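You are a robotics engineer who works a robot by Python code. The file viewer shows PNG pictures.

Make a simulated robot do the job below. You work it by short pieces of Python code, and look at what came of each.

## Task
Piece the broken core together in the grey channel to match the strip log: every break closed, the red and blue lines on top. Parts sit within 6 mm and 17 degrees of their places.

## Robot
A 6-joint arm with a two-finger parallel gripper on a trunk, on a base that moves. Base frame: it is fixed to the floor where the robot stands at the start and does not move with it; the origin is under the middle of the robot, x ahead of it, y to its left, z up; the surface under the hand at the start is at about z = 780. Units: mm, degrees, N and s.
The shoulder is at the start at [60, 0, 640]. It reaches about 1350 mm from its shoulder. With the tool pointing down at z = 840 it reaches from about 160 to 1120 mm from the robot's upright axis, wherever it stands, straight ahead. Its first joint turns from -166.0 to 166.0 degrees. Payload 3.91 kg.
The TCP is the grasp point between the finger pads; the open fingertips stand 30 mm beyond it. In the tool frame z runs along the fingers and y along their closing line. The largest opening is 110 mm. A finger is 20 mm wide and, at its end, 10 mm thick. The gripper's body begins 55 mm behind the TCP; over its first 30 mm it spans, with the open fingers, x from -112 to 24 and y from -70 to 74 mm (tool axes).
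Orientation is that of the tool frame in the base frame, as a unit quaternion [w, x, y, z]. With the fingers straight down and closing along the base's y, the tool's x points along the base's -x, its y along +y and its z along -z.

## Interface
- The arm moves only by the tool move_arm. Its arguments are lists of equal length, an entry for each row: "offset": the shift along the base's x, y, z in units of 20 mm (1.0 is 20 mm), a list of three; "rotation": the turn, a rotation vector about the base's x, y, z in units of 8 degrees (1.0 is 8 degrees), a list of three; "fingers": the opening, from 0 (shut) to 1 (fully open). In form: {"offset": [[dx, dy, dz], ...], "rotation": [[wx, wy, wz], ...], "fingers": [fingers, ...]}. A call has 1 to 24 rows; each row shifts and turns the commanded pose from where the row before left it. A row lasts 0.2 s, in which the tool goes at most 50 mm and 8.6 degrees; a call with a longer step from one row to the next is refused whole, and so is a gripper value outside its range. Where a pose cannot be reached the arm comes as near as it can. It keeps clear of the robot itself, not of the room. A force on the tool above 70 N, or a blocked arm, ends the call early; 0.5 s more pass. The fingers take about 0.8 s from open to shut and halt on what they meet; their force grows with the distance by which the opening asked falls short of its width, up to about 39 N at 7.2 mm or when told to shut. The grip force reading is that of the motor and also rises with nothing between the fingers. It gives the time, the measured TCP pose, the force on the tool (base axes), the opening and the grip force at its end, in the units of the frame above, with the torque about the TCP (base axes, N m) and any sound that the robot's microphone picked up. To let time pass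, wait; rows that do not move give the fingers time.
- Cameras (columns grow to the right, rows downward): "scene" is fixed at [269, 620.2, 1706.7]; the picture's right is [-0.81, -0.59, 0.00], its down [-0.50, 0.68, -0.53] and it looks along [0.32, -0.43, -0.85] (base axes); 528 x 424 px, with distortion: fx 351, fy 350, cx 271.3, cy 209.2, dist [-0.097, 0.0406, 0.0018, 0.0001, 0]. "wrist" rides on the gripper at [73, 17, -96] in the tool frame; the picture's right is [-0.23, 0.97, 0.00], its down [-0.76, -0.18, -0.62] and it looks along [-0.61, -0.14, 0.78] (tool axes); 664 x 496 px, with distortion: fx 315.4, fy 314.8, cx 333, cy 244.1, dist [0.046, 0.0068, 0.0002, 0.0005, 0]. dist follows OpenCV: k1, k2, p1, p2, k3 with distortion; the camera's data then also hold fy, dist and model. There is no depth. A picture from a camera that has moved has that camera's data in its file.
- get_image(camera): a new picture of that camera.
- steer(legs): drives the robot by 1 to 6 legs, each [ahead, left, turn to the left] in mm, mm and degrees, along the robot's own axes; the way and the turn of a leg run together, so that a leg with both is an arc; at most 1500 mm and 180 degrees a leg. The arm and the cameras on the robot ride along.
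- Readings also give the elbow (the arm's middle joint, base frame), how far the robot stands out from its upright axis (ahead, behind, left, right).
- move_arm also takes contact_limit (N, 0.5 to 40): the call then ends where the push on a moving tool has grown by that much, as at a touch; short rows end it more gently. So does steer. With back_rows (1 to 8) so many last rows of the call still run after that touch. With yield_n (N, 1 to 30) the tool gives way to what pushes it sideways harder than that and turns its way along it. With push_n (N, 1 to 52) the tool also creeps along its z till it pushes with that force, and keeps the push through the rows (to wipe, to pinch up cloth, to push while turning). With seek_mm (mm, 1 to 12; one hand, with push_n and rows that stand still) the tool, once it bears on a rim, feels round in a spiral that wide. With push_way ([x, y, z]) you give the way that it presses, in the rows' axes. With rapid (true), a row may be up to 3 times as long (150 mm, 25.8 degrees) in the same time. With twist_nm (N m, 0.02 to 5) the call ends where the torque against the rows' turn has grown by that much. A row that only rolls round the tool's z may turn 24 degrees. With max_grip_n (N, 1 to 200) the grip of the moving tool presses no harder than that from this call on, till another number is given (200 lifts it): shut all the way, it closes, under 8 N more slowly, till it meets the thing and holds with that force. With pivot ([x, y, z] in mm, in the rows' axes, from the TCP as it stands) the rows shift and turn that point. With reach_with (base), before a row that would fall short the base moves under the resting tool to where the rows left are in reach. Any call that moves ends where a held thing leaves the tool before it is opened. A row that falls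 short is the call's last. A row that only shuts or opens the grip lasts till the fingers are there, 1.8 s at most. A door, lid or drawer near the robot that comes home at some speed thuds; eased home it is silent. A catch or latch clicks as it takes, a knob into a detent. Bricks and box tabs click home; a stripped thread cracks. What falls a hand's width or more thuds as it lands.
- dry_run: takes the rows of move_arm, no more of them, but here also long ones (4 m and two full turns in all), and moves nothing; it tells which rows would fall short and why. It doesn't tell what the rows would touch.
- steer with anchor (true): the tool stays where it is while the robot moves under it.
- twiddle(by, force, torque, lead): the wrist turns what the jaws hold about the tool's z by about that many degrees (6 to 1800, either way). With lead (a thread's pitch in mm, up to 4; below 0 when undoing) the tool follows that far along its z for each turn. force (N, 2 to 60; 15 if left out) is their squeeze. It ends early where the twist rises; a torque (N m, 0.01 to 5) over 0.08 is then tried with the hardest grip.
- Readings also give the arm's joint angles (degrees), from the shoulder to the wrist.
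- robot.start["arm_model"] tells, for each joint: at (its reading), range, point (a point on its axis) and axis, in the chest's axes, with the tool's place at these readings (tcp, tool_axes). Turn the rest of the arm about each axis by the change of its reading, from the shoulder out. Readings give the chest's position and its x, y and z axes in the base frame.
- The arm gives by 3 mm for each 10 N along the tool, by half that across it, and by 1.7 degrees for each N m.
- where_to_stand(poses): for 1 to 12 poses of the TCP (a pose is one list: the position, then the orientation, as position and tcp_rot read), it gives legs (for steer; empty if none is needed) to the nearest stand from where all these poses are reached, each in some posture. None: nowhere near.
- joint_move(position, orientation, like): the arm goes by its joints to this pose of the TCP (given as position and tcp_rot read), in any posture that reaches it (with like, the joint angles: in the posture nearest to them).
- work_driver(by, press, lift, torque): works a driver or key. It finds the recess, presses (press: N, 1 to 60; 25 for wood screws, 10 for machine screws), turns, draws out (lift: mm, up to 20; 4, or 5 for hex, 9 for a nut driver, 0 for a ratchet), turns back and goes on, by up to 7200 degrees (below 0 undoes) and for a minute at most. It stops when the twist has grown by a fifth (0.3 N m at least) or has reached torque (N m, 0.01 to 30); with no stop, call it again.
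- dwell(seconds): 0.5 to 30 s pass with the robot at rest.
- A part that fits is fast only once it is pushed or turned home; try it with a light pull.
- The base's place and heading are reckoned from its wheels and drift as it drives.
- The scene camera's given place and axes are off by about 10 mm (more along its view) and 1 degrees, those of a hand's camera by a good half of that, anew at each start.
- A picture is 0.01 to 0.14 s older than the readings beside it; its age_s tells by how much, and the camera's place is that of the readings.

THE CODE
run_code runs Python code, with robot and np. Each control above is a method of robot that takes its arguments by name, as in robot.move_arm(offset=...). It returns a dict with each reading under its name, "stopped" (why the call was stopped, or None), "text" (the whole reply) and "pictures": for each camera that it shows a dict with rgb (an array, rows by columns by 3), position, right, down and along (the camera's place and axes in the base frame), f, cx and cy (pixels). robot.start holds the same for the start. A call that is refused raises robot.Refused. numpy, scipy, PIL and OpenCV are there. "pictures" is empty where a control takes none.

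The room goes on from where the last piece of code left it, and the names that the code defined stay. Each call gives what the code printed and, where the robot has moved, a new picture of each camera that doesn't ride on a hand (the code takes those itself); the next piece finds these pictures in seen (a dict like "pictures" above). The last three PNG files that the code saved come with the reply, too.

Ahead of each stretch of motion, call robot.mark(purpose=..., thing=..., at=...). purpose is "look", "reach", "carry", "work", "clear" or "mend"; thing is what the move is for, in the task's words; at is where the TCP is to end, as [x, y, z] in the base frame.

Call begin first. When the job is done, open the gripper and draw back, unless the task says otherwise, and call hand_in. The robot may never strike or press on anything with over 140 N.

Request:
begin()

```text
The code runs in /workdir/runs/start0.
clock: 0.0
position: [647.2, -262.3, 1084.7]
tcp_rot: [0.0, 0.0, 1.0, 0.0]
wrist_force: [-0.8, -0.3, 0.1]
wrist_torque: [-0.01, 0.02, 0.0]
grip_width: 110.0
gripper_force: 0.1
joint angles: [24.2, 4.5, 0.0, 83.7, 0.0, 91.6, -24.3]
elbow: [145.3, -36.5, 1226.1]
robot x, y, heading: [1.8, -1.2, -0.1]
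stands out: [762.0, 305.0, 305.0, 333.0]
chest position: [61.9, -1.0, 638.3]
chest axes: [[1.0, 0.0, -0.0032], [0.0, 1.0, 0.001], [0.0032, -0.001, 1.0]]
at 0 s; pictures: scene
```

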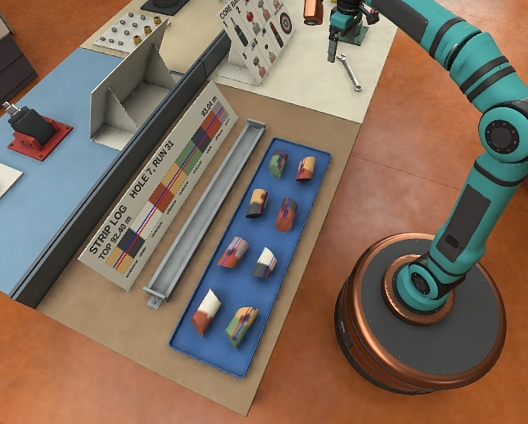

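```python
import cv2, json
from PIL import Image
print(robot.start.keys())
print(robot.start['arm_model'])
print(robot.start['text'])
s=robot.get_image(camera='scene'); w=robot.get_image(camera='wrist')
print(s.keys())
for r in (s,w):
    for k,p in r['pictures'].items():
        print(k,{a:b for a,b in p.items() if a!='rgb'})
S0=s['pictures']['scene']; W0=w['pictures']['wrist']
Image.fromarray(S0['rgb'][60:400,60:360]).resize((1200,1360),Image.LANCZOS).save('s.png')
Image.fromarray(W0['rgb']).resize((1328,992),Image.LANCZOS).save('w.png')
```

```text
dict_keys(['stopped', 'text', 'clock', 'position', 'tcp_rot', 'wrist_force', 'wrist_torque', 'grip_width', 'gripper_force', 'joint angles', 'elbow', 'robot x, y, heading', 'stands out', 'chest position', 'chest axes', 'pictures', 'arm_model'])
{'at': [24.18, 4.5, 0.0, 83.65, 0.01, 91.61, -24.26], 'range': [[-164.0, 164.0], [-84.0, 118.0], [0.0, 0.0], [2.0, 147.0], [-164.0, 164.0], [-115.0, 115.0], [-172.0, 172.0]], 'point': [[-1.6, 0.5, -149.3], [-2.0, 0.6, 0.7], [10.1, -4.9, 178.0], [80.5, -36.7, 588.4], [238.6, -107.7, 640.8], [577.9, -260.0, 654.1], [578.4, -260.2, 584.1]], 'axis': [[0.0032, -0.001, -1.0], [0.4096, 0.9123, 0.0004], [0.0, 0.0, 0.0], [0.4096, 0.9123, 0.0004], [0.9117, -0.4093, 0.0357], [0.4096, 0.9123, 0.0006], [0.0071, -0.0026, -1.0]], 'slides': [False, False, False, False, False, False, False], 'tcp': [579.3, -260.5, 449.1], 'tool_axes': [[-1.0, -0.0015, -0.0071], [-0.0015, 1.0, -0.0026], [0.0071, -0.0026, -1.0]]}
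clock: 0.0
position: [647.2, -262.3, 1084.7]
tcp_rot: [0.0, 0.0, 1.0, 0.0]
wrist_force: [-0.8, -0.3, 0.1]
wrist_torque: [-0.01, 0.02, 0.0]
grip_width: 110.0
gripper_force: 0.1
joint angles: [24.2, 4.5, 0.0, 83.7, 0.0, 91.6, -24.3]
elbow: [145.3, -36.5, 1226.1]
robot x, y, heading: [1.8, -1.2, -0.1]
stands out: [762.0, 305.0, 305.0, 333.0]
chest position: [61.9, -1.0, 638.3]
chest axes: [[1.0, 0.0, -0.0032], [0.0, 1.0, 0.001], [0.0032, -0.001, 1.0]]
dict_keys(['stopped', 'text', 'taken', 'pictures'])
scene {'position': array([ 269. ,  620.2, 1706.7]), 'right': array([-0.8051, -0.5932,  0.    ]), 'down': array([-0.5023,  0.6817, -0.532 ]), 'along': array([ 0.3156, -0.4283, -0.8467]), 'f': 351.0, 'cx': 271.3, 'cy': 209.2, 'fy': 350.0, 'dist': array([-0.097 ,  0.0406,  0.0018,  0.0001,  0.    ]), 'model': 'radial', 'age_s': 0.088}
wrist {'position': array([ 572. , -247.2, 1180.7]), 'right': array([ 2.254e-01,  9.743e-01, -8.000e-04]), 'down': array([ 0.7621, -0.1759,  0.6232]), 'along': array([ 0.607 , -0.1411, -0.7821]), 'f': 315.4, 'cx': 333.0, 'cy': 244.1, 'fy': 314.8, 'dist': array([0.046 , 0.0068, 0.0002, 0.0005, 0.    ]), 'model': 'radial', 'age_s': 0.083}
at 0 s; pictures: s.png, w.png
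```

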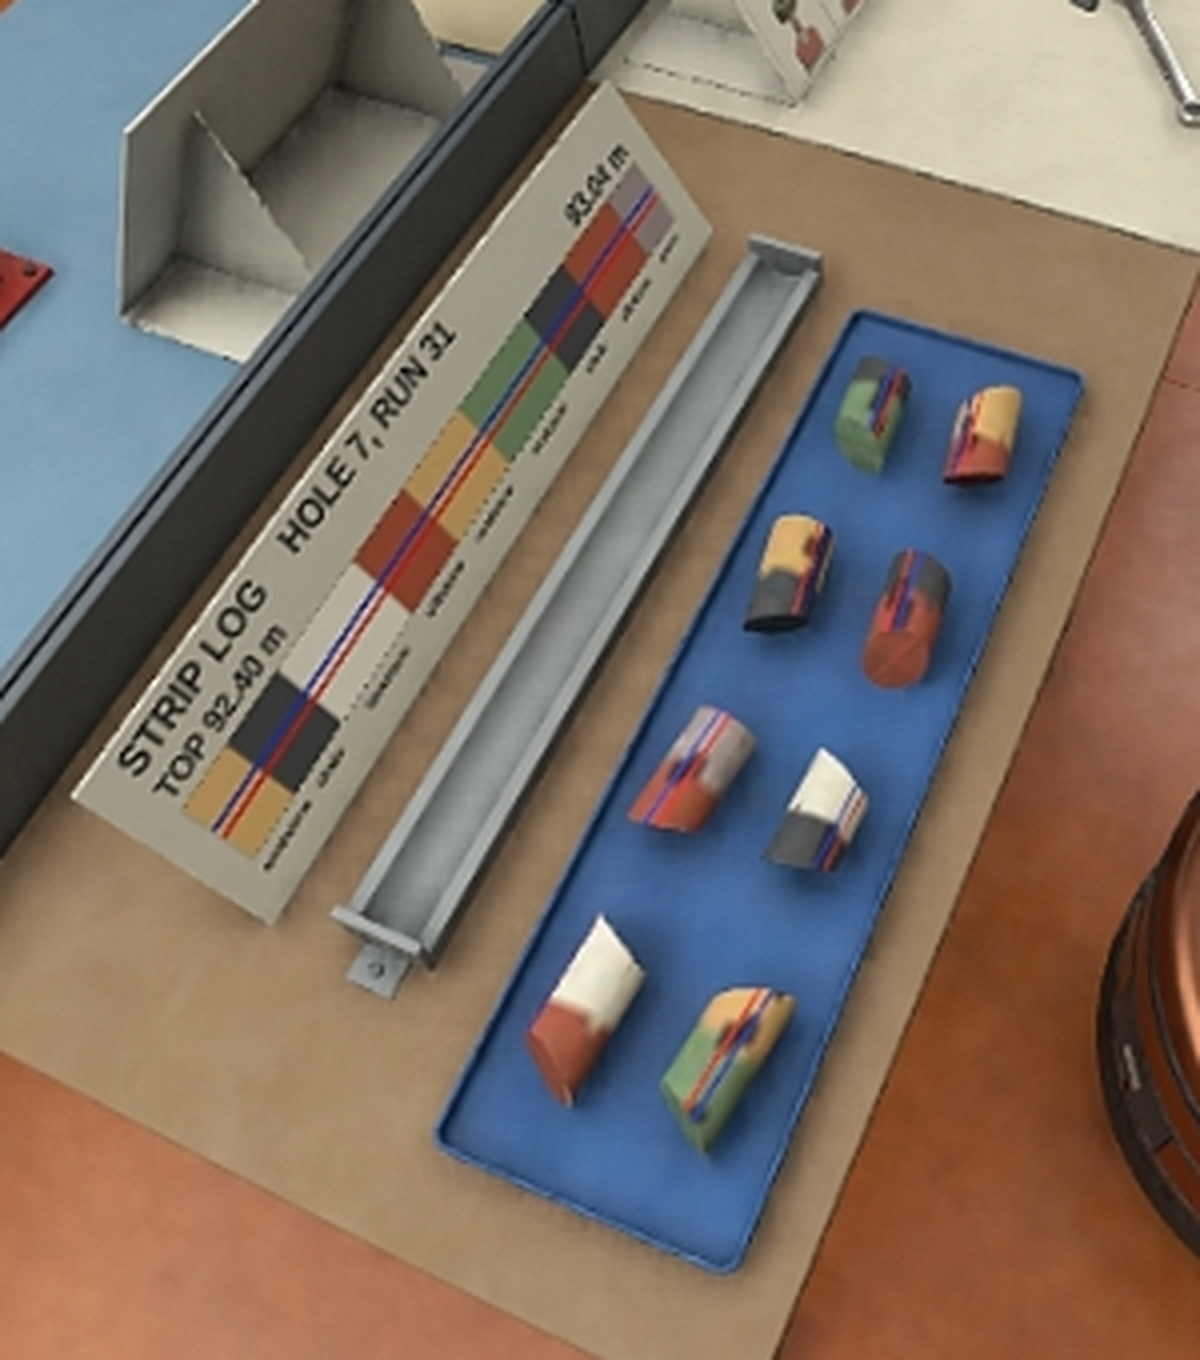

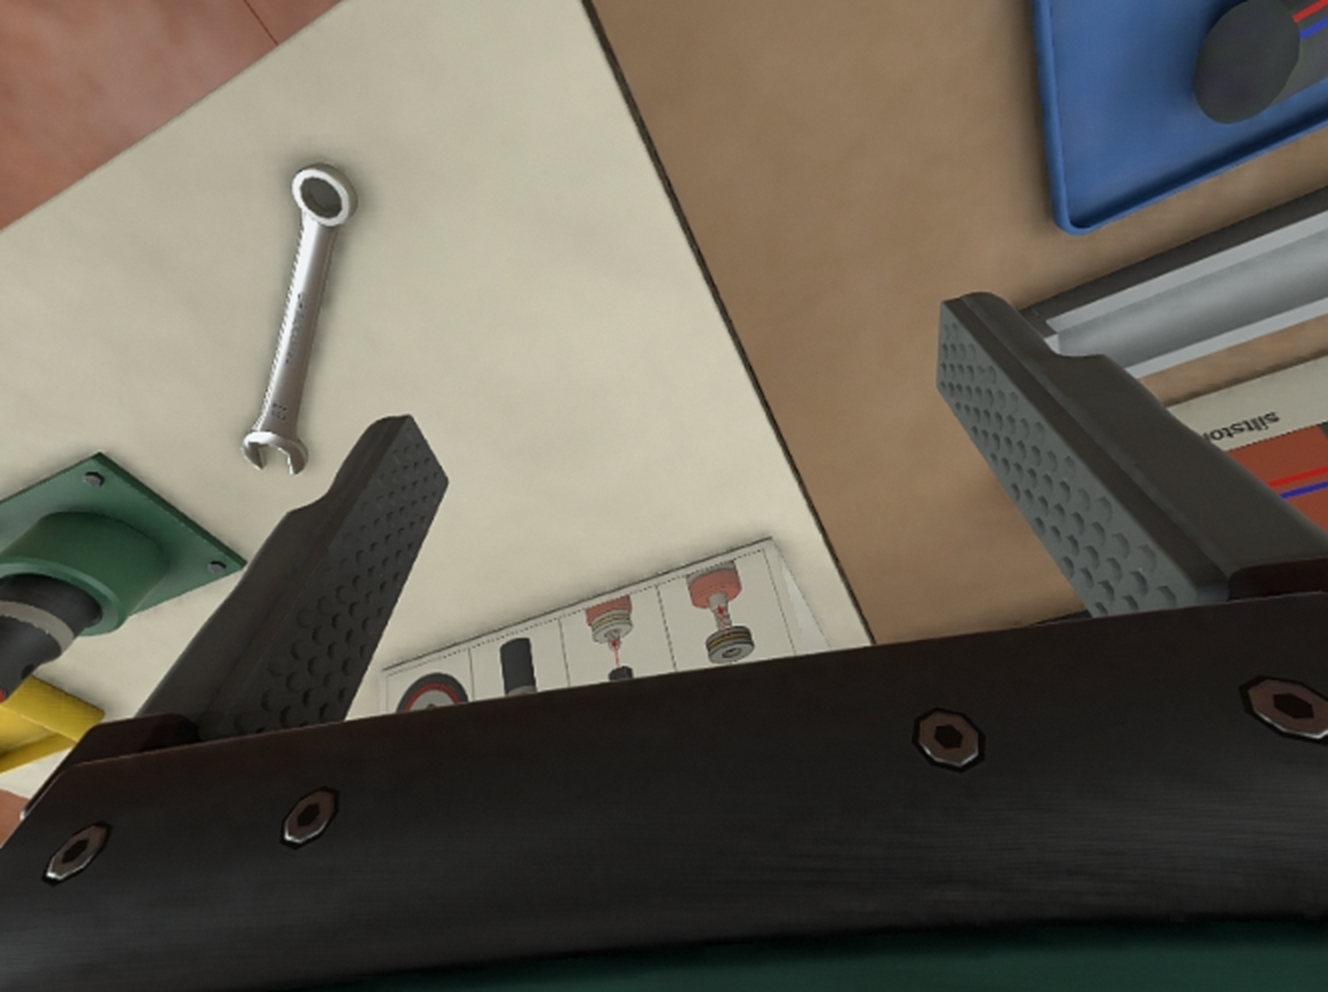

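```python
from scipy.spatial.transform import Rotation as Rot
def K_of(p): return np.array([[p['f'],0,p['cx']],[0,p['fy'],p['cy']],[0,0,1.]])
def R_of(p):
    R=np.array([p['right'],p['down'],p['along']],float)
    u,s_,vt=np.linalg.svd(R); return u@vt
def proj(p,X):
    X=np.asarray(X,float); sh=X.shape[:-1]
    c=(X.reshape(-1,3)-p['position'])@R_of(p).T
    x=c[:,0]/c[:,2]; y=c[:,1]/c[:,2]
    k1,k2,p1,p2,k3=p['dist']; r2=x*x+y*y
    d=1+k1*r2+k2*r2*r2+k3*r2**3
    xd=x*d+2*p1*x*y+p2*(r2+2*x*x); yd=y*d+p1*(r2+2*y*y)+2*p2*x*y
    return np.stack([p['f']*xd+p['cx'],p['fy']*yd+p['cy']],-1).reshape(sh+(2,))
def ray(p,uv):
    uv=np.asarray(uv,float).reshape(-1,1,2)
    n=cv2.undistortPoints(uv,K_of(p),np.asarray(p['dist'],float)).reshape(-1,2)
    d=np.c_[n,np.ones(len(n))]@R_of(p)
    return d/np.linalg.norm(d,axis=1,keepdims=True)
def hit(p,uv,z):
    d=ray(p,uv); t=(z-p['position'][2])/d[:,2]
    return p['position']+d*t[:,None]
def avg(cam,n=6):
    ps=[robot.get_image(camera=cam)['pictures'][cam] for _ in range(n)]
    p=dict(ps[-1]); p['rgb']=np.clip(np.mean([q['rgb'].astype(float) for q in ps],0)+.5,0,255).astype(np.uint8); return p
def ortho(p,x0,x1,y0,y1,z,sc=2,grid=50):
    # up = +x, left = +y
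    ys=np.arange(y1,y0,-1/sc); xs=np.arange(x1,x0,-1/sc)
    Y,X=np.meshgrid(ys,xs)
    uv=proj(p,np.stack([X,Y,np.full_like(X,z)],-1)).astype(np.float32)
    im=cv2.remap(p['rgb'],uv[...,0],uv[...,1],cv2.INTER_CUBIC)
    if grid:
        for x in np.arange(np.ceil(x0/grid)*grid,x1,grid):
            r=int((x1-x)*sc); cv2.line(im,(0,r),(12,r),(255,255,0),1); cv2.putText(im,str(int(x)),(14,r+4),0,0.4,(255,255,0),1)
            for y in np.arange(np.ceil(y0/grid)*grid,y1,grid):
                cv2.drawMarker(im,(int((y1-y)*sc),r),(255,255,0),cv2.MARKER_CROSS,5,1)
        for y in np.arange(np.ceil(y0/grid)*grid,y1,grid):
            c=int((y1-y)*sc); cv2.line(im,(c,0),(c,12),(255,255,0),1); cv2.putText(im,str(int(y)),(c-10,24),0,0.4,(255,255,0),1)
    return im
S0=avg('scene',12); W0=avg('wrist',4)
Image.fromarray(ortho(S0,300,950,-200,800,800,1.5)).save('o.png')
Image.fromarray(S0['rgb'][130:250,220:340]).resize((1200,1200),Image.BICUBIC).save('s1.png')
Image.fromarray(S0['rgb'][225:365,170:300]).resize((1170,1260),Image.BICUBIC).save('s2.png')
print(robot.get_image(camera='scene')['text'])
```

```text
taken
at 0 s; pictures: o.png, s1.png, s2.png
```

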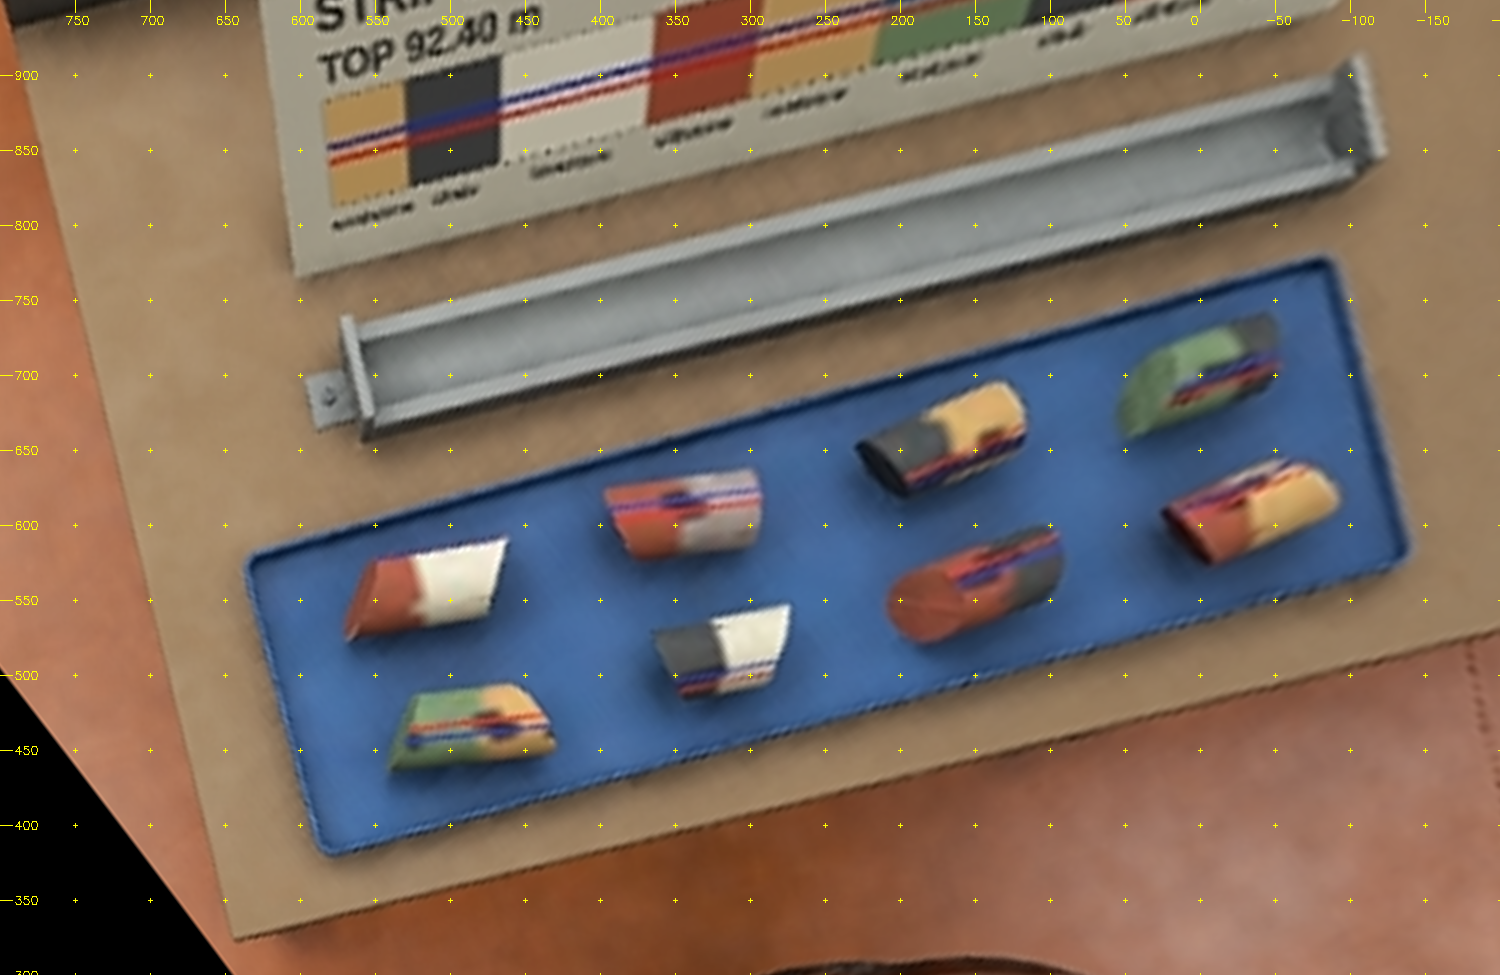

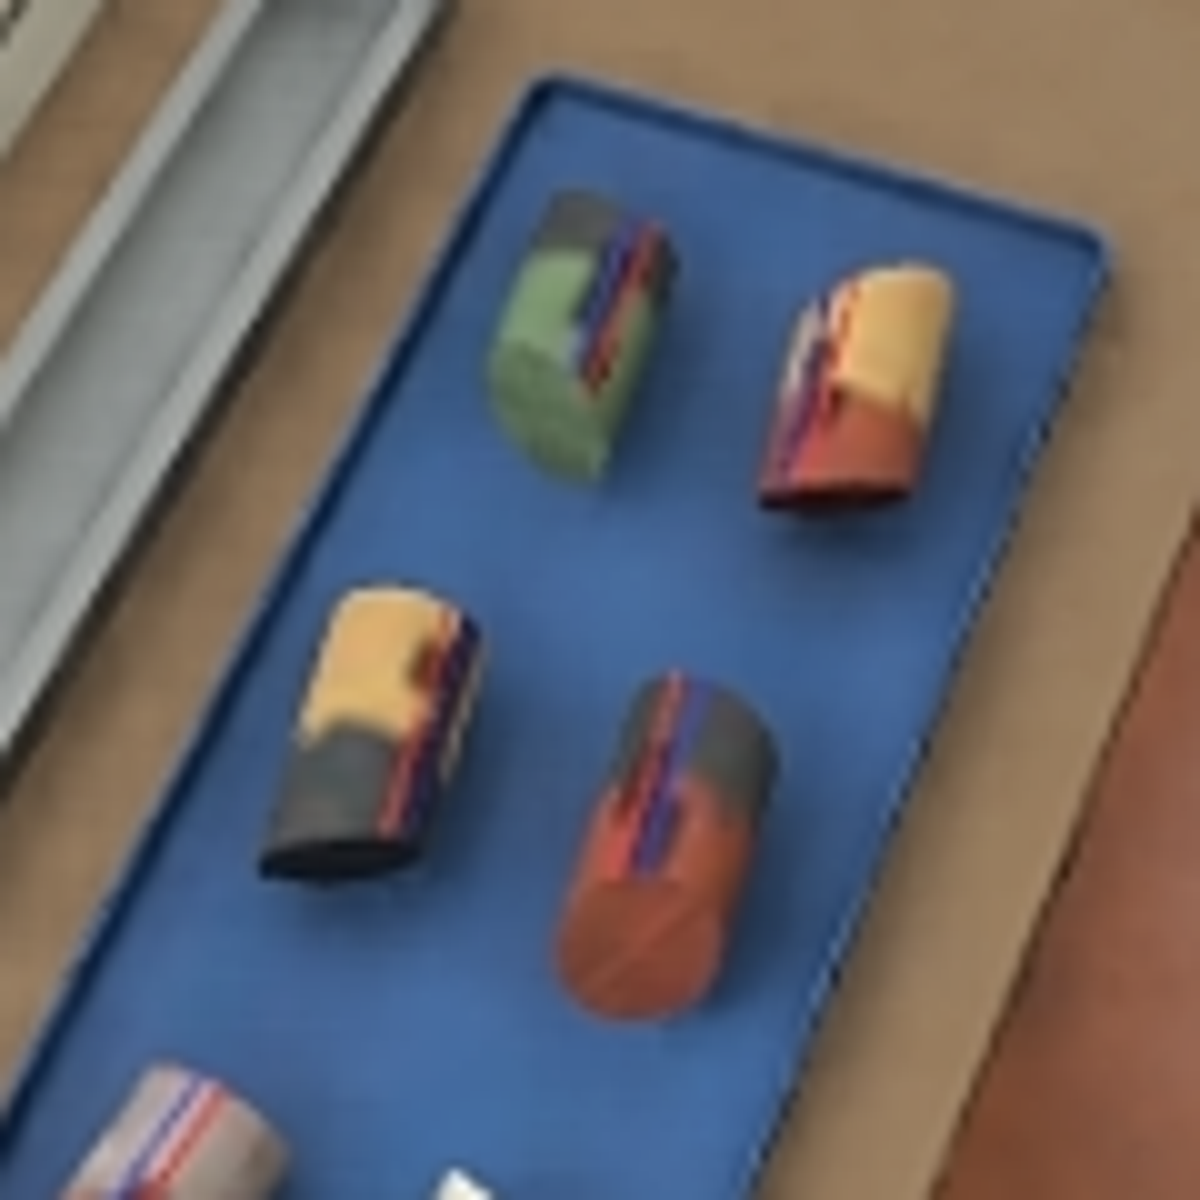

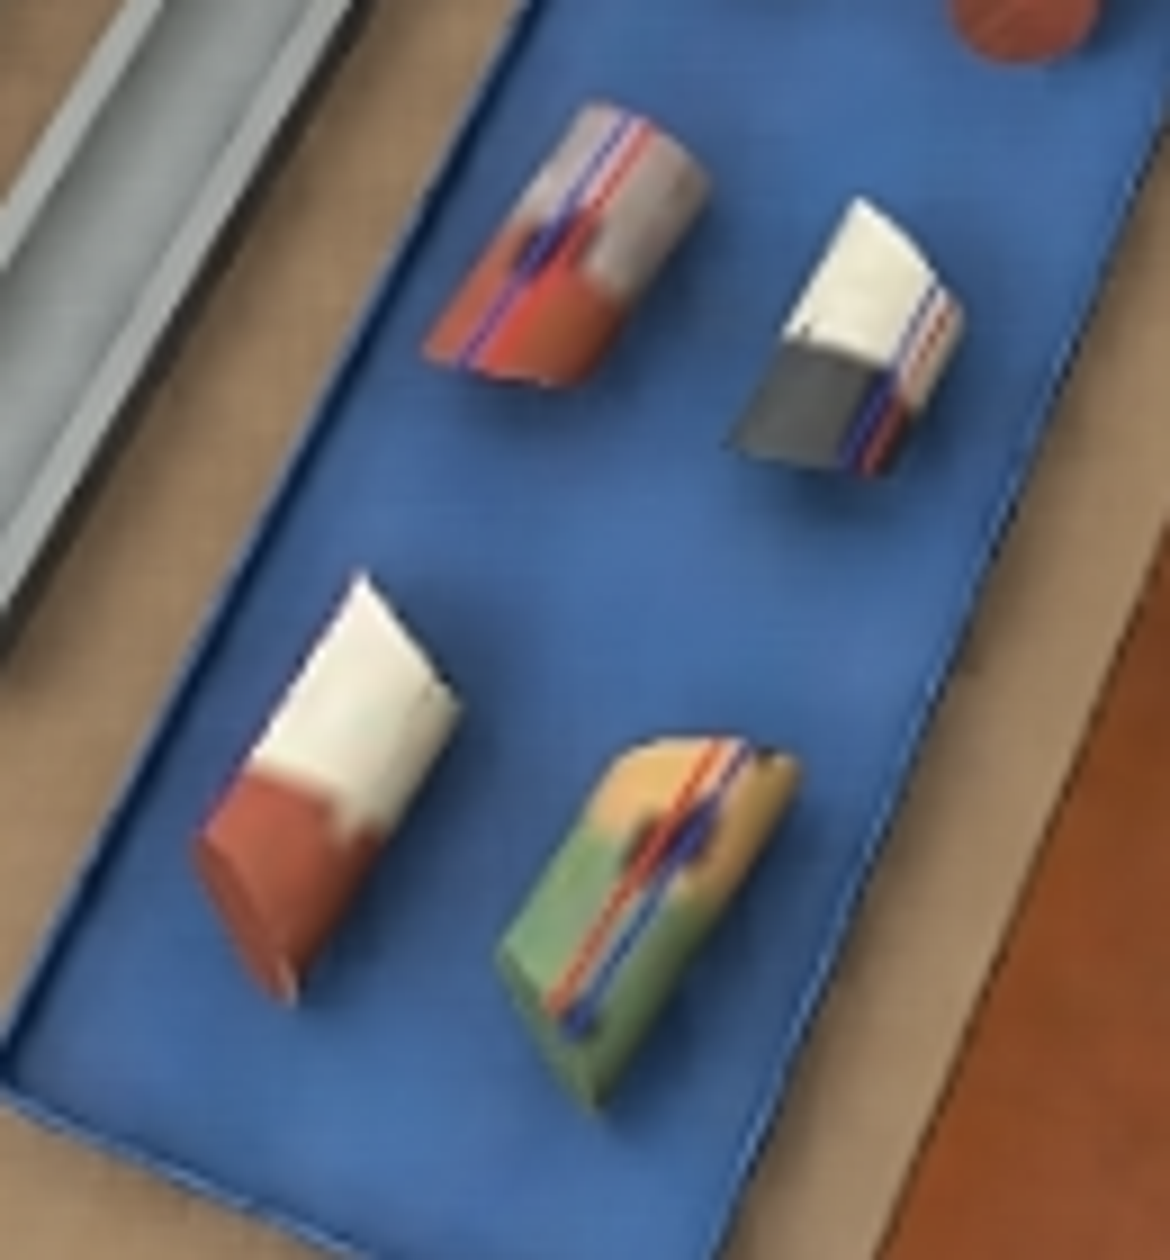

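```python
src=np.float32([[60+73/4,60+797/4],[60+608/4,60+80/4],[60+712/4,60+232/4],[60+272/4,60+924/4]])-0.375
dst=np.float32([[0,0],[1500,0],[1500,380],[0,380]])
H=cv2.getPerspectiveTransform(src,dst)
Image.fromarray(cv2.warpPerspective(S0['rgb'],H,(1500,380),flags=cv2.INTER_CUBIC)).save('log.png')
Image.fromarray(S0['rgb'][0:110,270:420]).resize((1200,880),Image.BICUBIC).save('g.png')
Image.fromarray(ortho(S0,550,1150,-300,700,780,1.5)).save('o.png')
print(hit(S0,src,780))
```

```text
[[ 970.01962069  627.37637153  780.        ]
 [1192.67093896 -215.28195438  780.        ]
 [ 959.25974087 -102.57602935  780.        ]
 [ 776.5080512   601.88367654  780.        ]]
at 0 s; pictures: log.png, g.png, o.png
```

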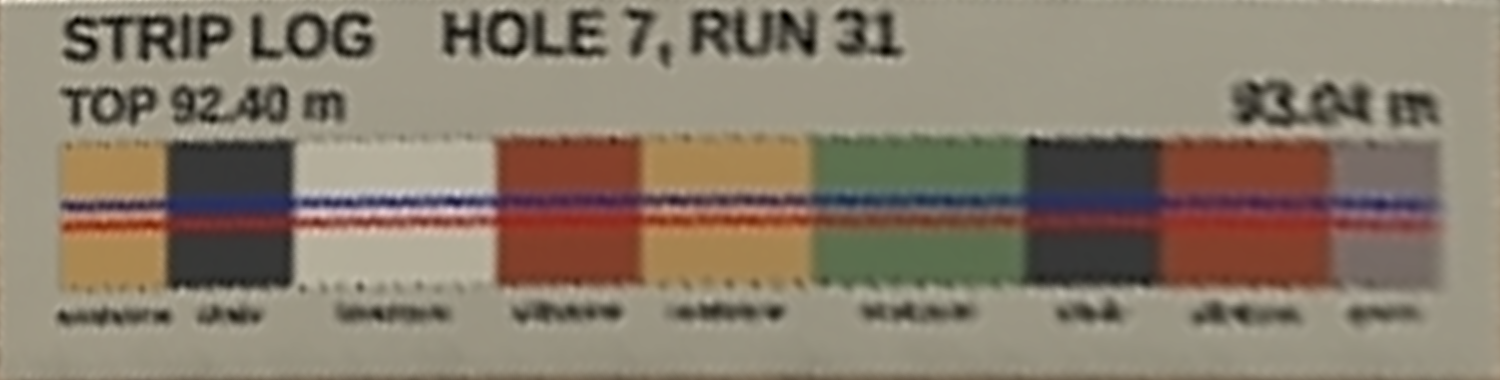

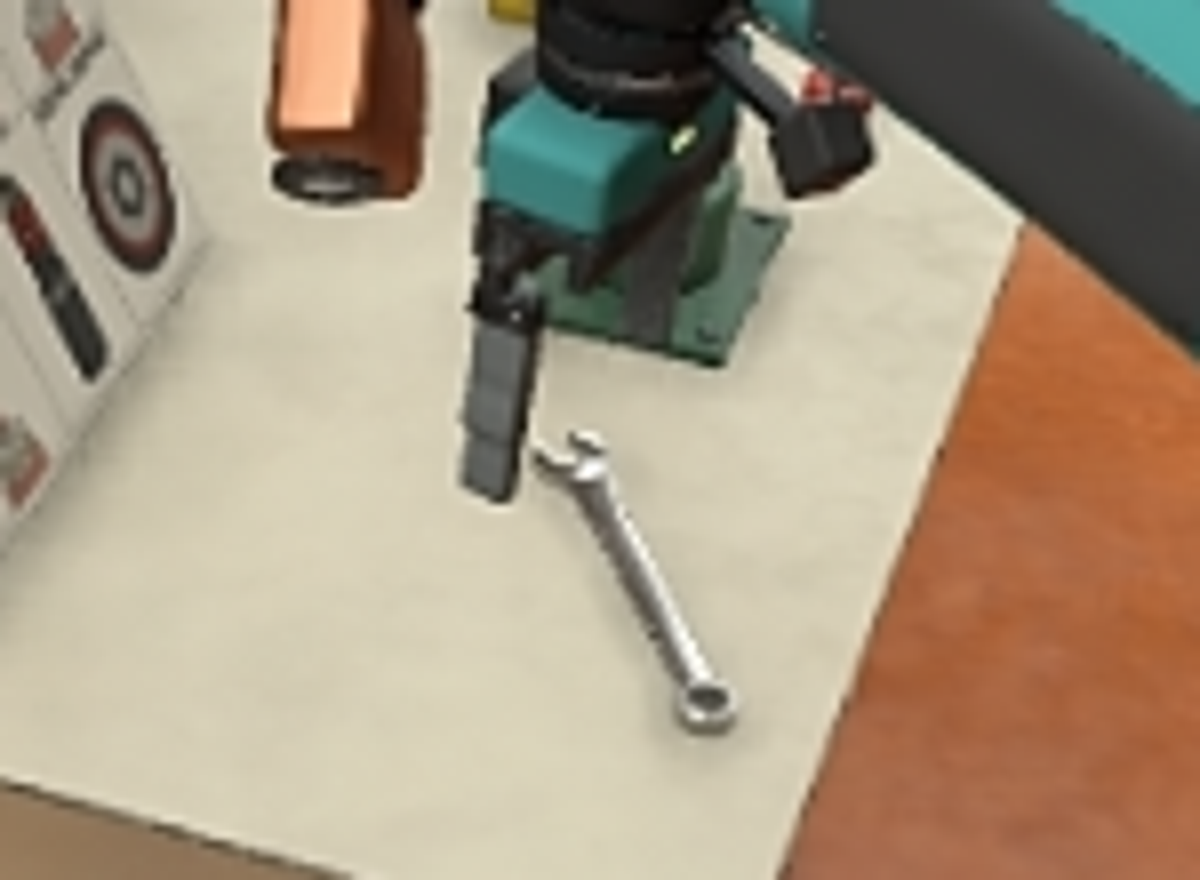

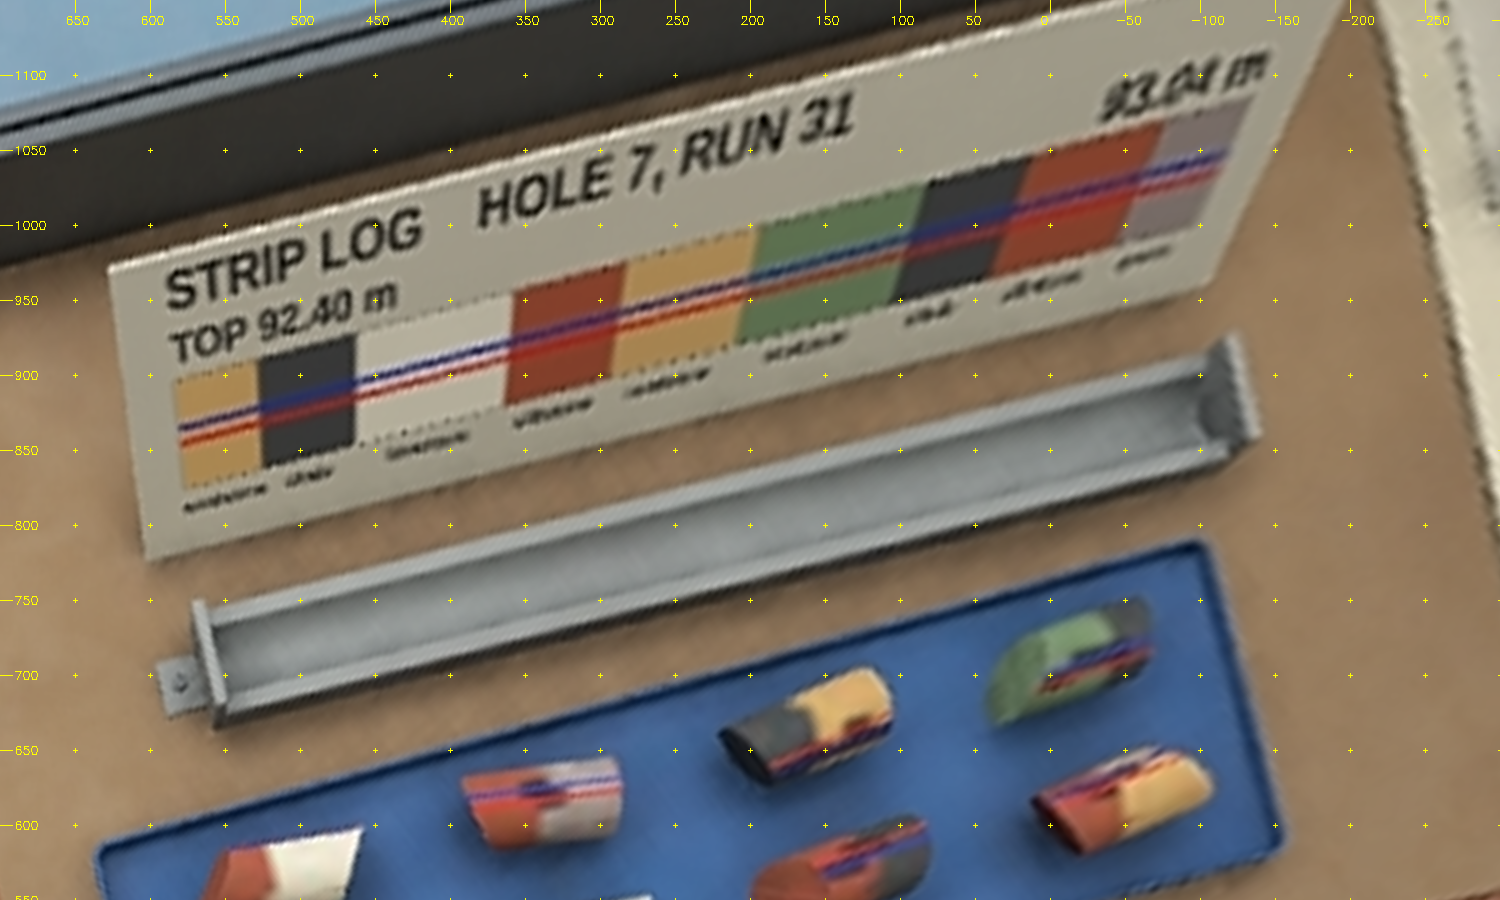

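```python
def q2R(q): return Rot.from_quat([q[1],q[2],q[3],q[0]])
def R2q(R): q=R.as_quat(); return [q[3],q[0],q[1],q[2]]
R_DOWN=q2R([0,0,1,0])
def Rz(a): return Rot.from_euler('z',a,degrees=True)
state={'r':robot.start,'p':np.array(robot.start['position'],float),'R':q2R(robot.start['tcp_rot']),'f':1.0}
LOG=[]
def rows_for(poses,fs,p0=None,R0=None):
    p=state['p'] if p0 is None else p0; R=state['R'] if R0 is None else R0
    off=[];rot=[]
    for P,Q in poses:
        off.append(((np.array(P)-p)/20).tolist()); rot.append(((Q*R.inv()).as_rotvec(degrees=True)/8).tolist()); p=np.array(P,float);R=Q
    return dict(offset=off,rotation=rot,fingers=[float(np.clip(f,0,1)) for f in fs])
def show(r):
    print('t',r['clock'],'pos',r['position'],'F',r['wrist_force'],'T',r['wrist_torque'],'w',r['grip_width'],r['gripper_force'],'stop',r['stopped'],'j',r['joint angles'])
def run(poses,fs,**kw):
    if np.isscalar(fs): fs=[fs]*len(poses)
    a=rows_for(poses,fs)
    r=robot.move_arm(**a,**kw); state['r']=r; state['f']=fs[-1]
    pm=np.array(r['position'],float); Rm=q2R(r['tcp_rot'])
    print(' err',np.round(pm-poses[-1][0],1),np.round((Rm*poses[-1][1].inv()).as_rotvec(degrees=True),2))
    state['p']=pm; state['R']=Rm
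    show(r); LOG.append(r); return r
def toolR(yaw,tilt=0):
    # yaw about base z from the start orientation; tilt about the tool's x axis
    return Rz(yaw)*R_DOWN*Rot.from_euler('x',tilt,degrees=True)
def snap(name,n=4):
    p=avg('wrist',n); p['tp']=np.array(state['r']['position'],float); p['tR']=q2R(state['r']['tcp_rot']); p['gw']=state['r']['grip_width']; PICS[name]=p; return p
PICS={}
W0['tp']=state['p'].copy(); W0['tR']=state['R']; W0['gw']=110; PICS['w0']=W0
def savew(p,fn='w.png',sc=2): Image.fromarray(p['rgb']).resize((664*sc,496*sc),Image.BICUBIC).save(fn)
n=13
p0=state['p'].copy(); p1=np.array([660,-20,1010.])
ss=np.array([0.5]+[1]*(n-2)+[0.5]); ss=np.cumsum(ss)/ss.sum()
poses=[(p0+(p1-p0)*s,toolR(100*s)) for s in ss]
print(robot.dry_run(**rows_for(poses,[1]*n))['text'])
robot.mark(purpose='reach',thing='first core piece (sandstone/shale)',at=[655,170,830])
r=run(poses,list(np.linspace(1,0.75,n)))
print(r['text'], r['pictures'].keys())
p=snap('a1'); savew(p)
```

```text
every row is in reach
 err [0.1 1.5 0.4] [ 0.09 -0.07 -0.02]
t 4.2 pos [660.1, -18.5, 1010.4] F [0.4, -0.6, 0.1] T [-0.01, -0.01, 0.0] w 82.1 0.1 stop None j [1.8, 0.1, 0.0, 96.2, 0.1, 83.3, -101.8]
clock: 4.2
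position: [660.1, -18.5, 1010.4]
tcp_rot: [-0.001, 0.766, -0.643, 0.0]
wrist_force: [0.4, -0.6, 0.1]
wrist_torque: [-0.01, -0.01, 0.0]
grip_width: 82.1
gripper_force: 0.1
joint angles: [1.8, 0.1, 0.0, 96.2, 0.1, 83.3, -101.8]
elbow: [107.4, -0.8, 1234.2]
joints allow a turn about the tool's z of: [270.0, -70.0]
robot x, y, heading: [1.8, -1.2, -0.1]
stands out: [719.0, 305.0, 305.0, 305.0]
chest position: [61.5, 0.0, 639.5]
chest axes: [[1.0, 0.0, -0.003], [0.0, 1.0, 0.0], [0.003, 0.0, 1.0]] dict_keys([])
at 4 s; pictures: scene, w.png
```

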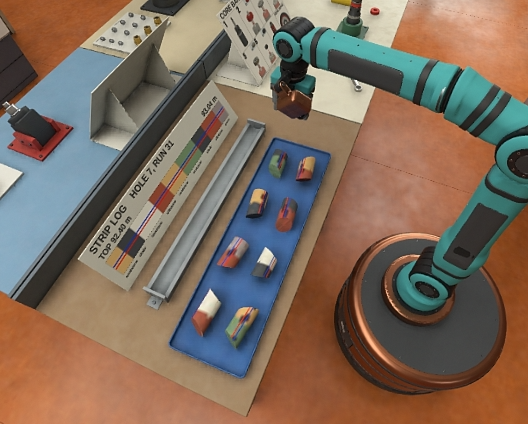

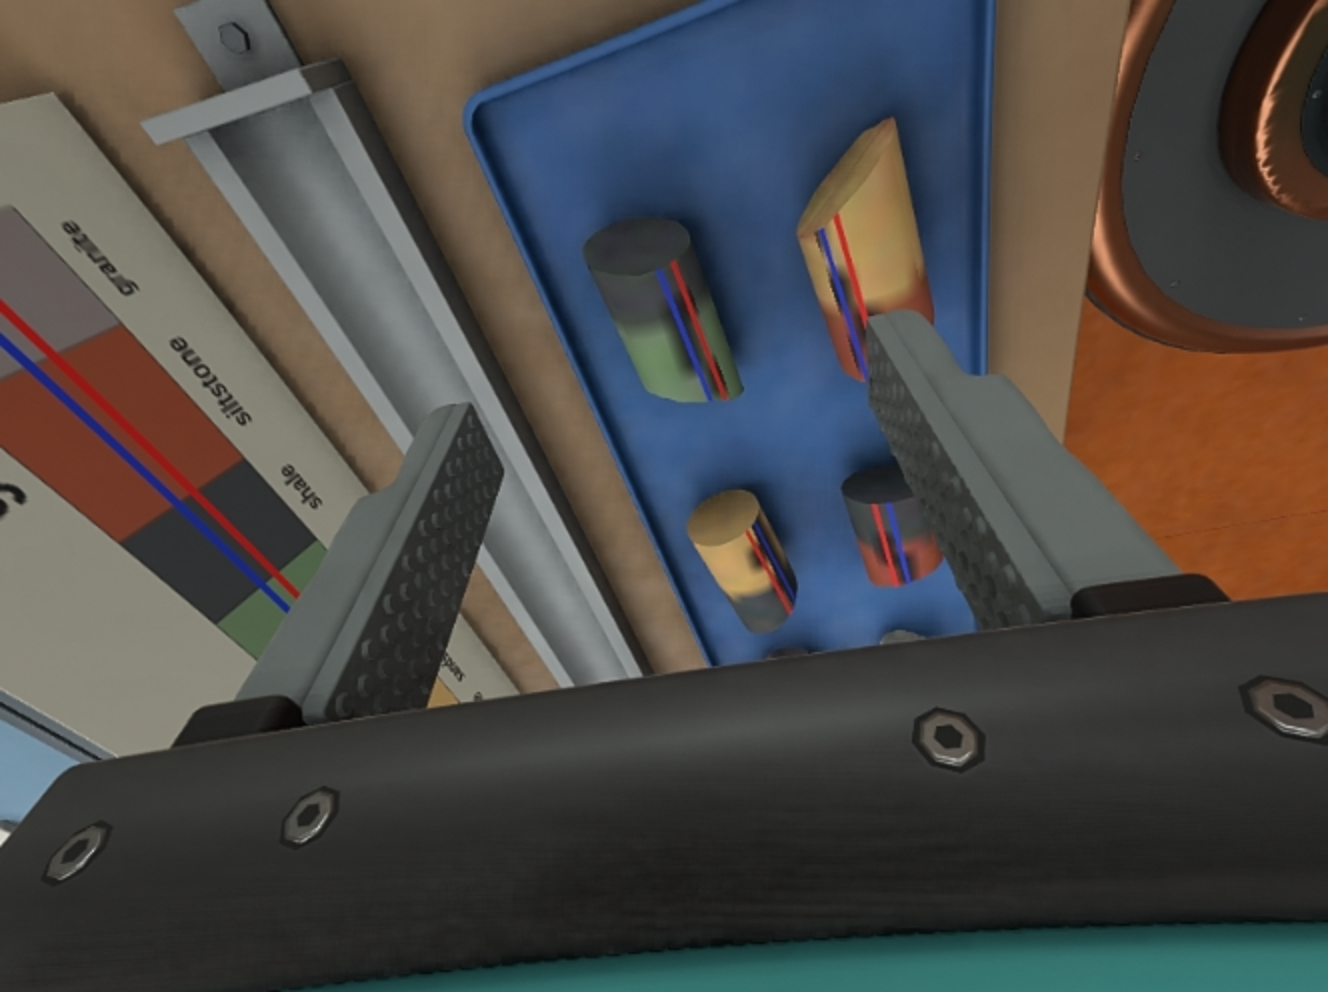

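```python
def crop(p,x0,y0,w,h,sc,grid=10,pts=None,lines=None,gamma=1.0):
    rgb=p['rgb'] if isinstance(p,dict) else p
    M=np.float32([[sc,0,-x0*sc],[0,sc,-y0*sc]])  # pixel centre (x0,y0) -> (0,0)
    im=cv2.warpAffine(rgb,M,(w*sc,h*sc),flags=cv2.INTER_CUBIC)
    if gamma!=1: im=(255*(im/255.)**gamma).astype(np.uint8)
    if grid:
        for x in range(-(-x0//grid)*grid,x0+w,grid):
            cv2.line(im,((x-x0)*sc,0),((x-x0)*sc,6),(255,255,0),1)
            if x%(2*grid)==0: cv2.putText(im,str(x),((x-x0)*sc-10,18),0,0.4,(255,255,0),1)
        for y in range(-(-y0//grid)*grid,y0+h,grid):
            cv2.line(im,(0,(y-y0)*sc),(6,(y-y0)*sc),(255,255,0),1)
            if y%(2*grid)==0: cv2.putText(im,str(y),(8,(y-y0)*sc+4),0,0.4,(255,255,0),1)
    if pts is not None:
        for u in pts: cv2.drawMarker(im,(int(round((u[0]-x0)*sc)),int(round((u[1]-y0)*sc))),(0,255,0),cv2.MARKER_CROSS,9,1)
    if lines is not None:
        for L in lines: cv2.polylines(im,[np.round((np.array(L)-[x0,y0])*sc*8).astype(np.int32)],False,(0,255,0),1,cv2.LINE_AA,3)
    return im
def save(im,fn): Image.fromarray(im).save(fn)
def tool2base(p,X): return p['tp']+p['tR'].apply(X)
ims=[]
for nm in ('w0','a1'):
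    p=PICS[nm]; g=p['gw']/2
    F=[[x,s*y,30] for x in(10,-10) for s in(1,-1) for y in (g,g+10)]
    uv=proj(p,tool2base(p,np.array(F,float)))
    print(nm,p['tR'].inv().apply(p['position']-p['tp']), np.round(p['tR'].inv().apply(R_of(p)),4))
    ims.append(np.hstack([crop(p,160,185,100,90,7,pts=uv,gamma=.6),crop(p,420,135,100,90,7,pts=uv,gamma=.6)]))
save(np.vstack(ims),'f.png')
S1=avg('scene',8); save(crop(S1,250,30,100,100,10),'g.png')
```

```text
w0 [ 75.2  15.1 -96. ] [[-2.254e-01  9.743e-01  8.000e-04]
 [-7.621e-01 -1.758e-01 -6.232e-01]
 [-6.070e-01 -1.411e-01  7.821e-01]]
a1 [ 73.1189147   18.11973353 -96.32195788] [[-2.269e-01  9.739e-01  7.000e-04]
 [-7.623e-01 -1.772e-01 -6.225e-01]
 [-6.061e-01 -1.418e-01  7.826e-01]]
at 4 s; pictures: f.png, g.png
```

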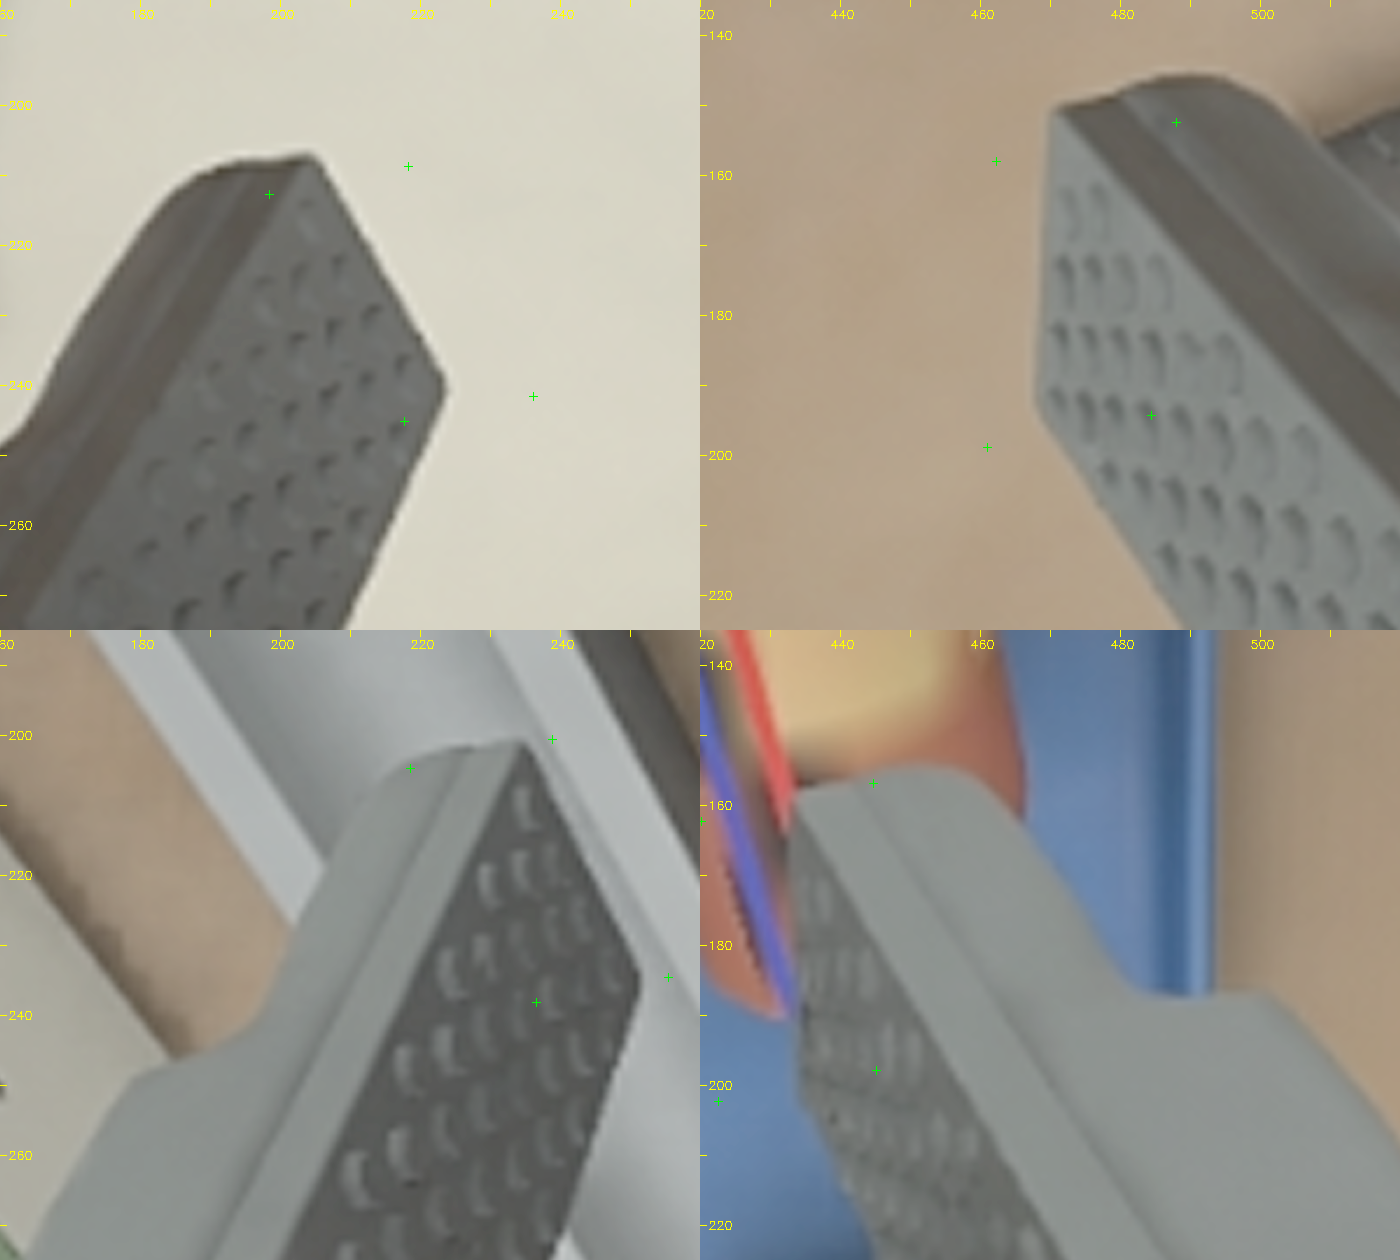

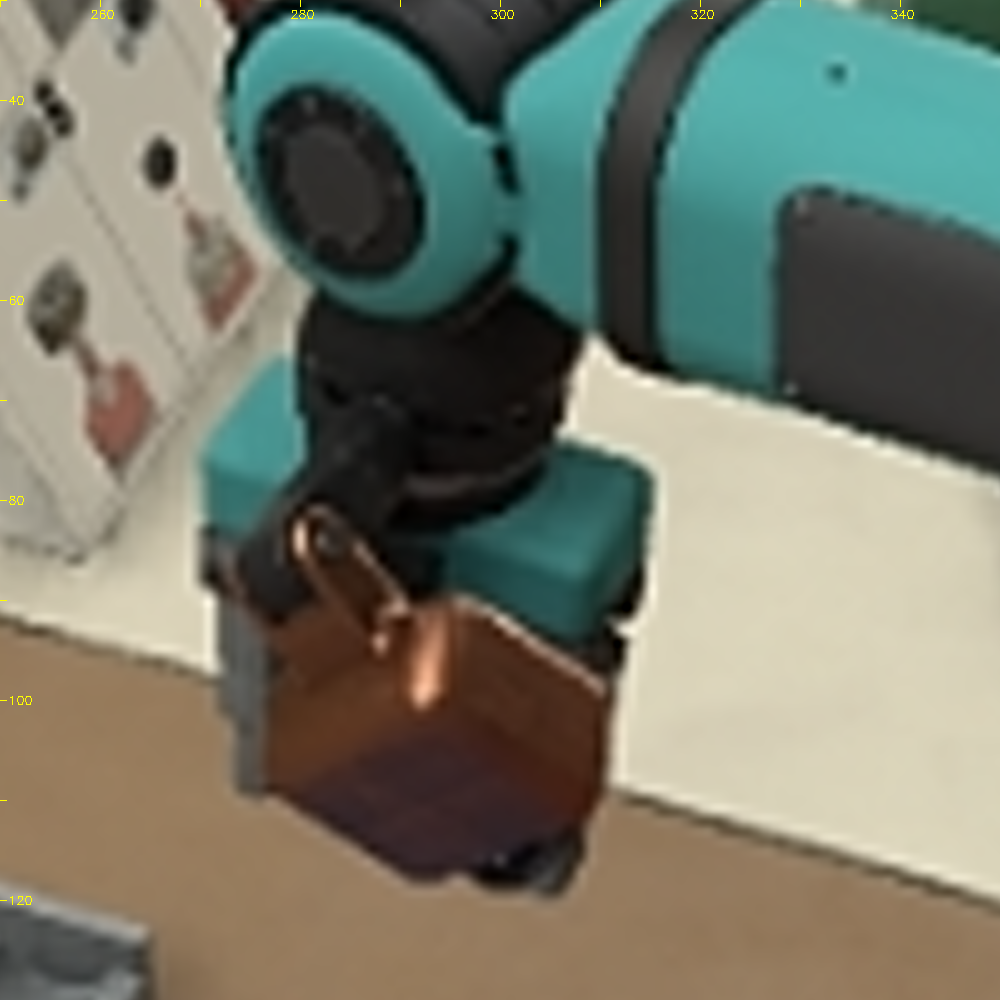

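```python
from scipy.optimize import least_squares
from scipy.ndimage import map_coordinates, gaussian_filter
def sample(img,uv):
    uv=np.asarray(uv,float)
    if img.ndim==2: return map_coordinates(img,[uv[...,1],uv[...,0]],order=1,mode='nearest')
    return np.stack([map_coordinates(img[...,c],[uv[...,1],uv[...,0]],order=1,mode='nearest') for c in range(img.shape[2])],-1)
def edge_search(img,pts,nrm,k=3,step=.25):
    t=np.arange(-k-.75,k+.76,step)
    pr=sample(img,pts[:,None,:]+t[None,:,None]*nrm[:,None,:])
    if pr.ndim==2: pr=pr[...,None]
    g=np.linalg.norm(pr[:,6:]-pr[:,:-6],axis=-1); tt=t[3:-3]
    i=np.argmax(g,1); out=np.zeros(len(pts)); st=g.max(1)
    for n,ii in enumerate(i):
        lo=max(0,ii-4);hi=min(len(tt),ii+5); w=np.clip(g[n,lo:hi]-.6*st[n],0,None); out[n]=(w*tt[lo:hi]).sum()/(w.sum()+1e-9)
    ok=(i>0)&(i<len(tt)-1)
    return pts+out[:,None]*nrm,st*ok
def line_pts(p,a,b,n=12,k=3):
    a=np.array(a,float);b=np.array(b,float); P=a+(b-a)*np.linspace(0,1,n)[:,None]; d=(b-a)/np.linalg.norm(b-a)
    return edge_search(p['rgb'].astype(float),P,np.tile([-d[1],d[0]],(n,1)),k)
FE=[] # (pic, side, kind, pts)
FE.append(('w0',-1,'far',line_pts(W0,(222,245),(174,355))[0]))
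FE.append(('w0',1,'far',line_pts(W0,(471,198),(543,302))[0]))
FE.append(('w0',-1,'tip',line_pts(W0,(207,210),(222,237),6)[0]))
FE.append(('w0',1,'tip',line_pts(W0,(469.7,155),(468,189),6)[0]))
FE.append(('w0',1,'near',line_pts(W0,(476,156),(590,280),12,3)[0]))
A1=PICS['a1']
FE.append(('a1',-1,'far',line_pts(A1,(250,241),(216,348))[0]))
FE.append(('a1',-1,'near',line_pts(A1,(232,206),(165,345))[0]))
FE.append(('a1',-1,'tip',line_pts(A1,(236.5,204.5),(250,232),6)[0]))
FE.append(('a1',1,'near',line_pts(A1,(437,164),(520,300))[0]))
ims=[]
for nm in('w0','a1'):
    ims.append(crop(PICS[nm],130,130,500,250,3,pts=np.vstack([f[3] for f in FE if f[0]==nm]),gamma=.6))
save(np.vstack(ims),'f.png')
```

```text
at 4 s; pictures: f.png
```

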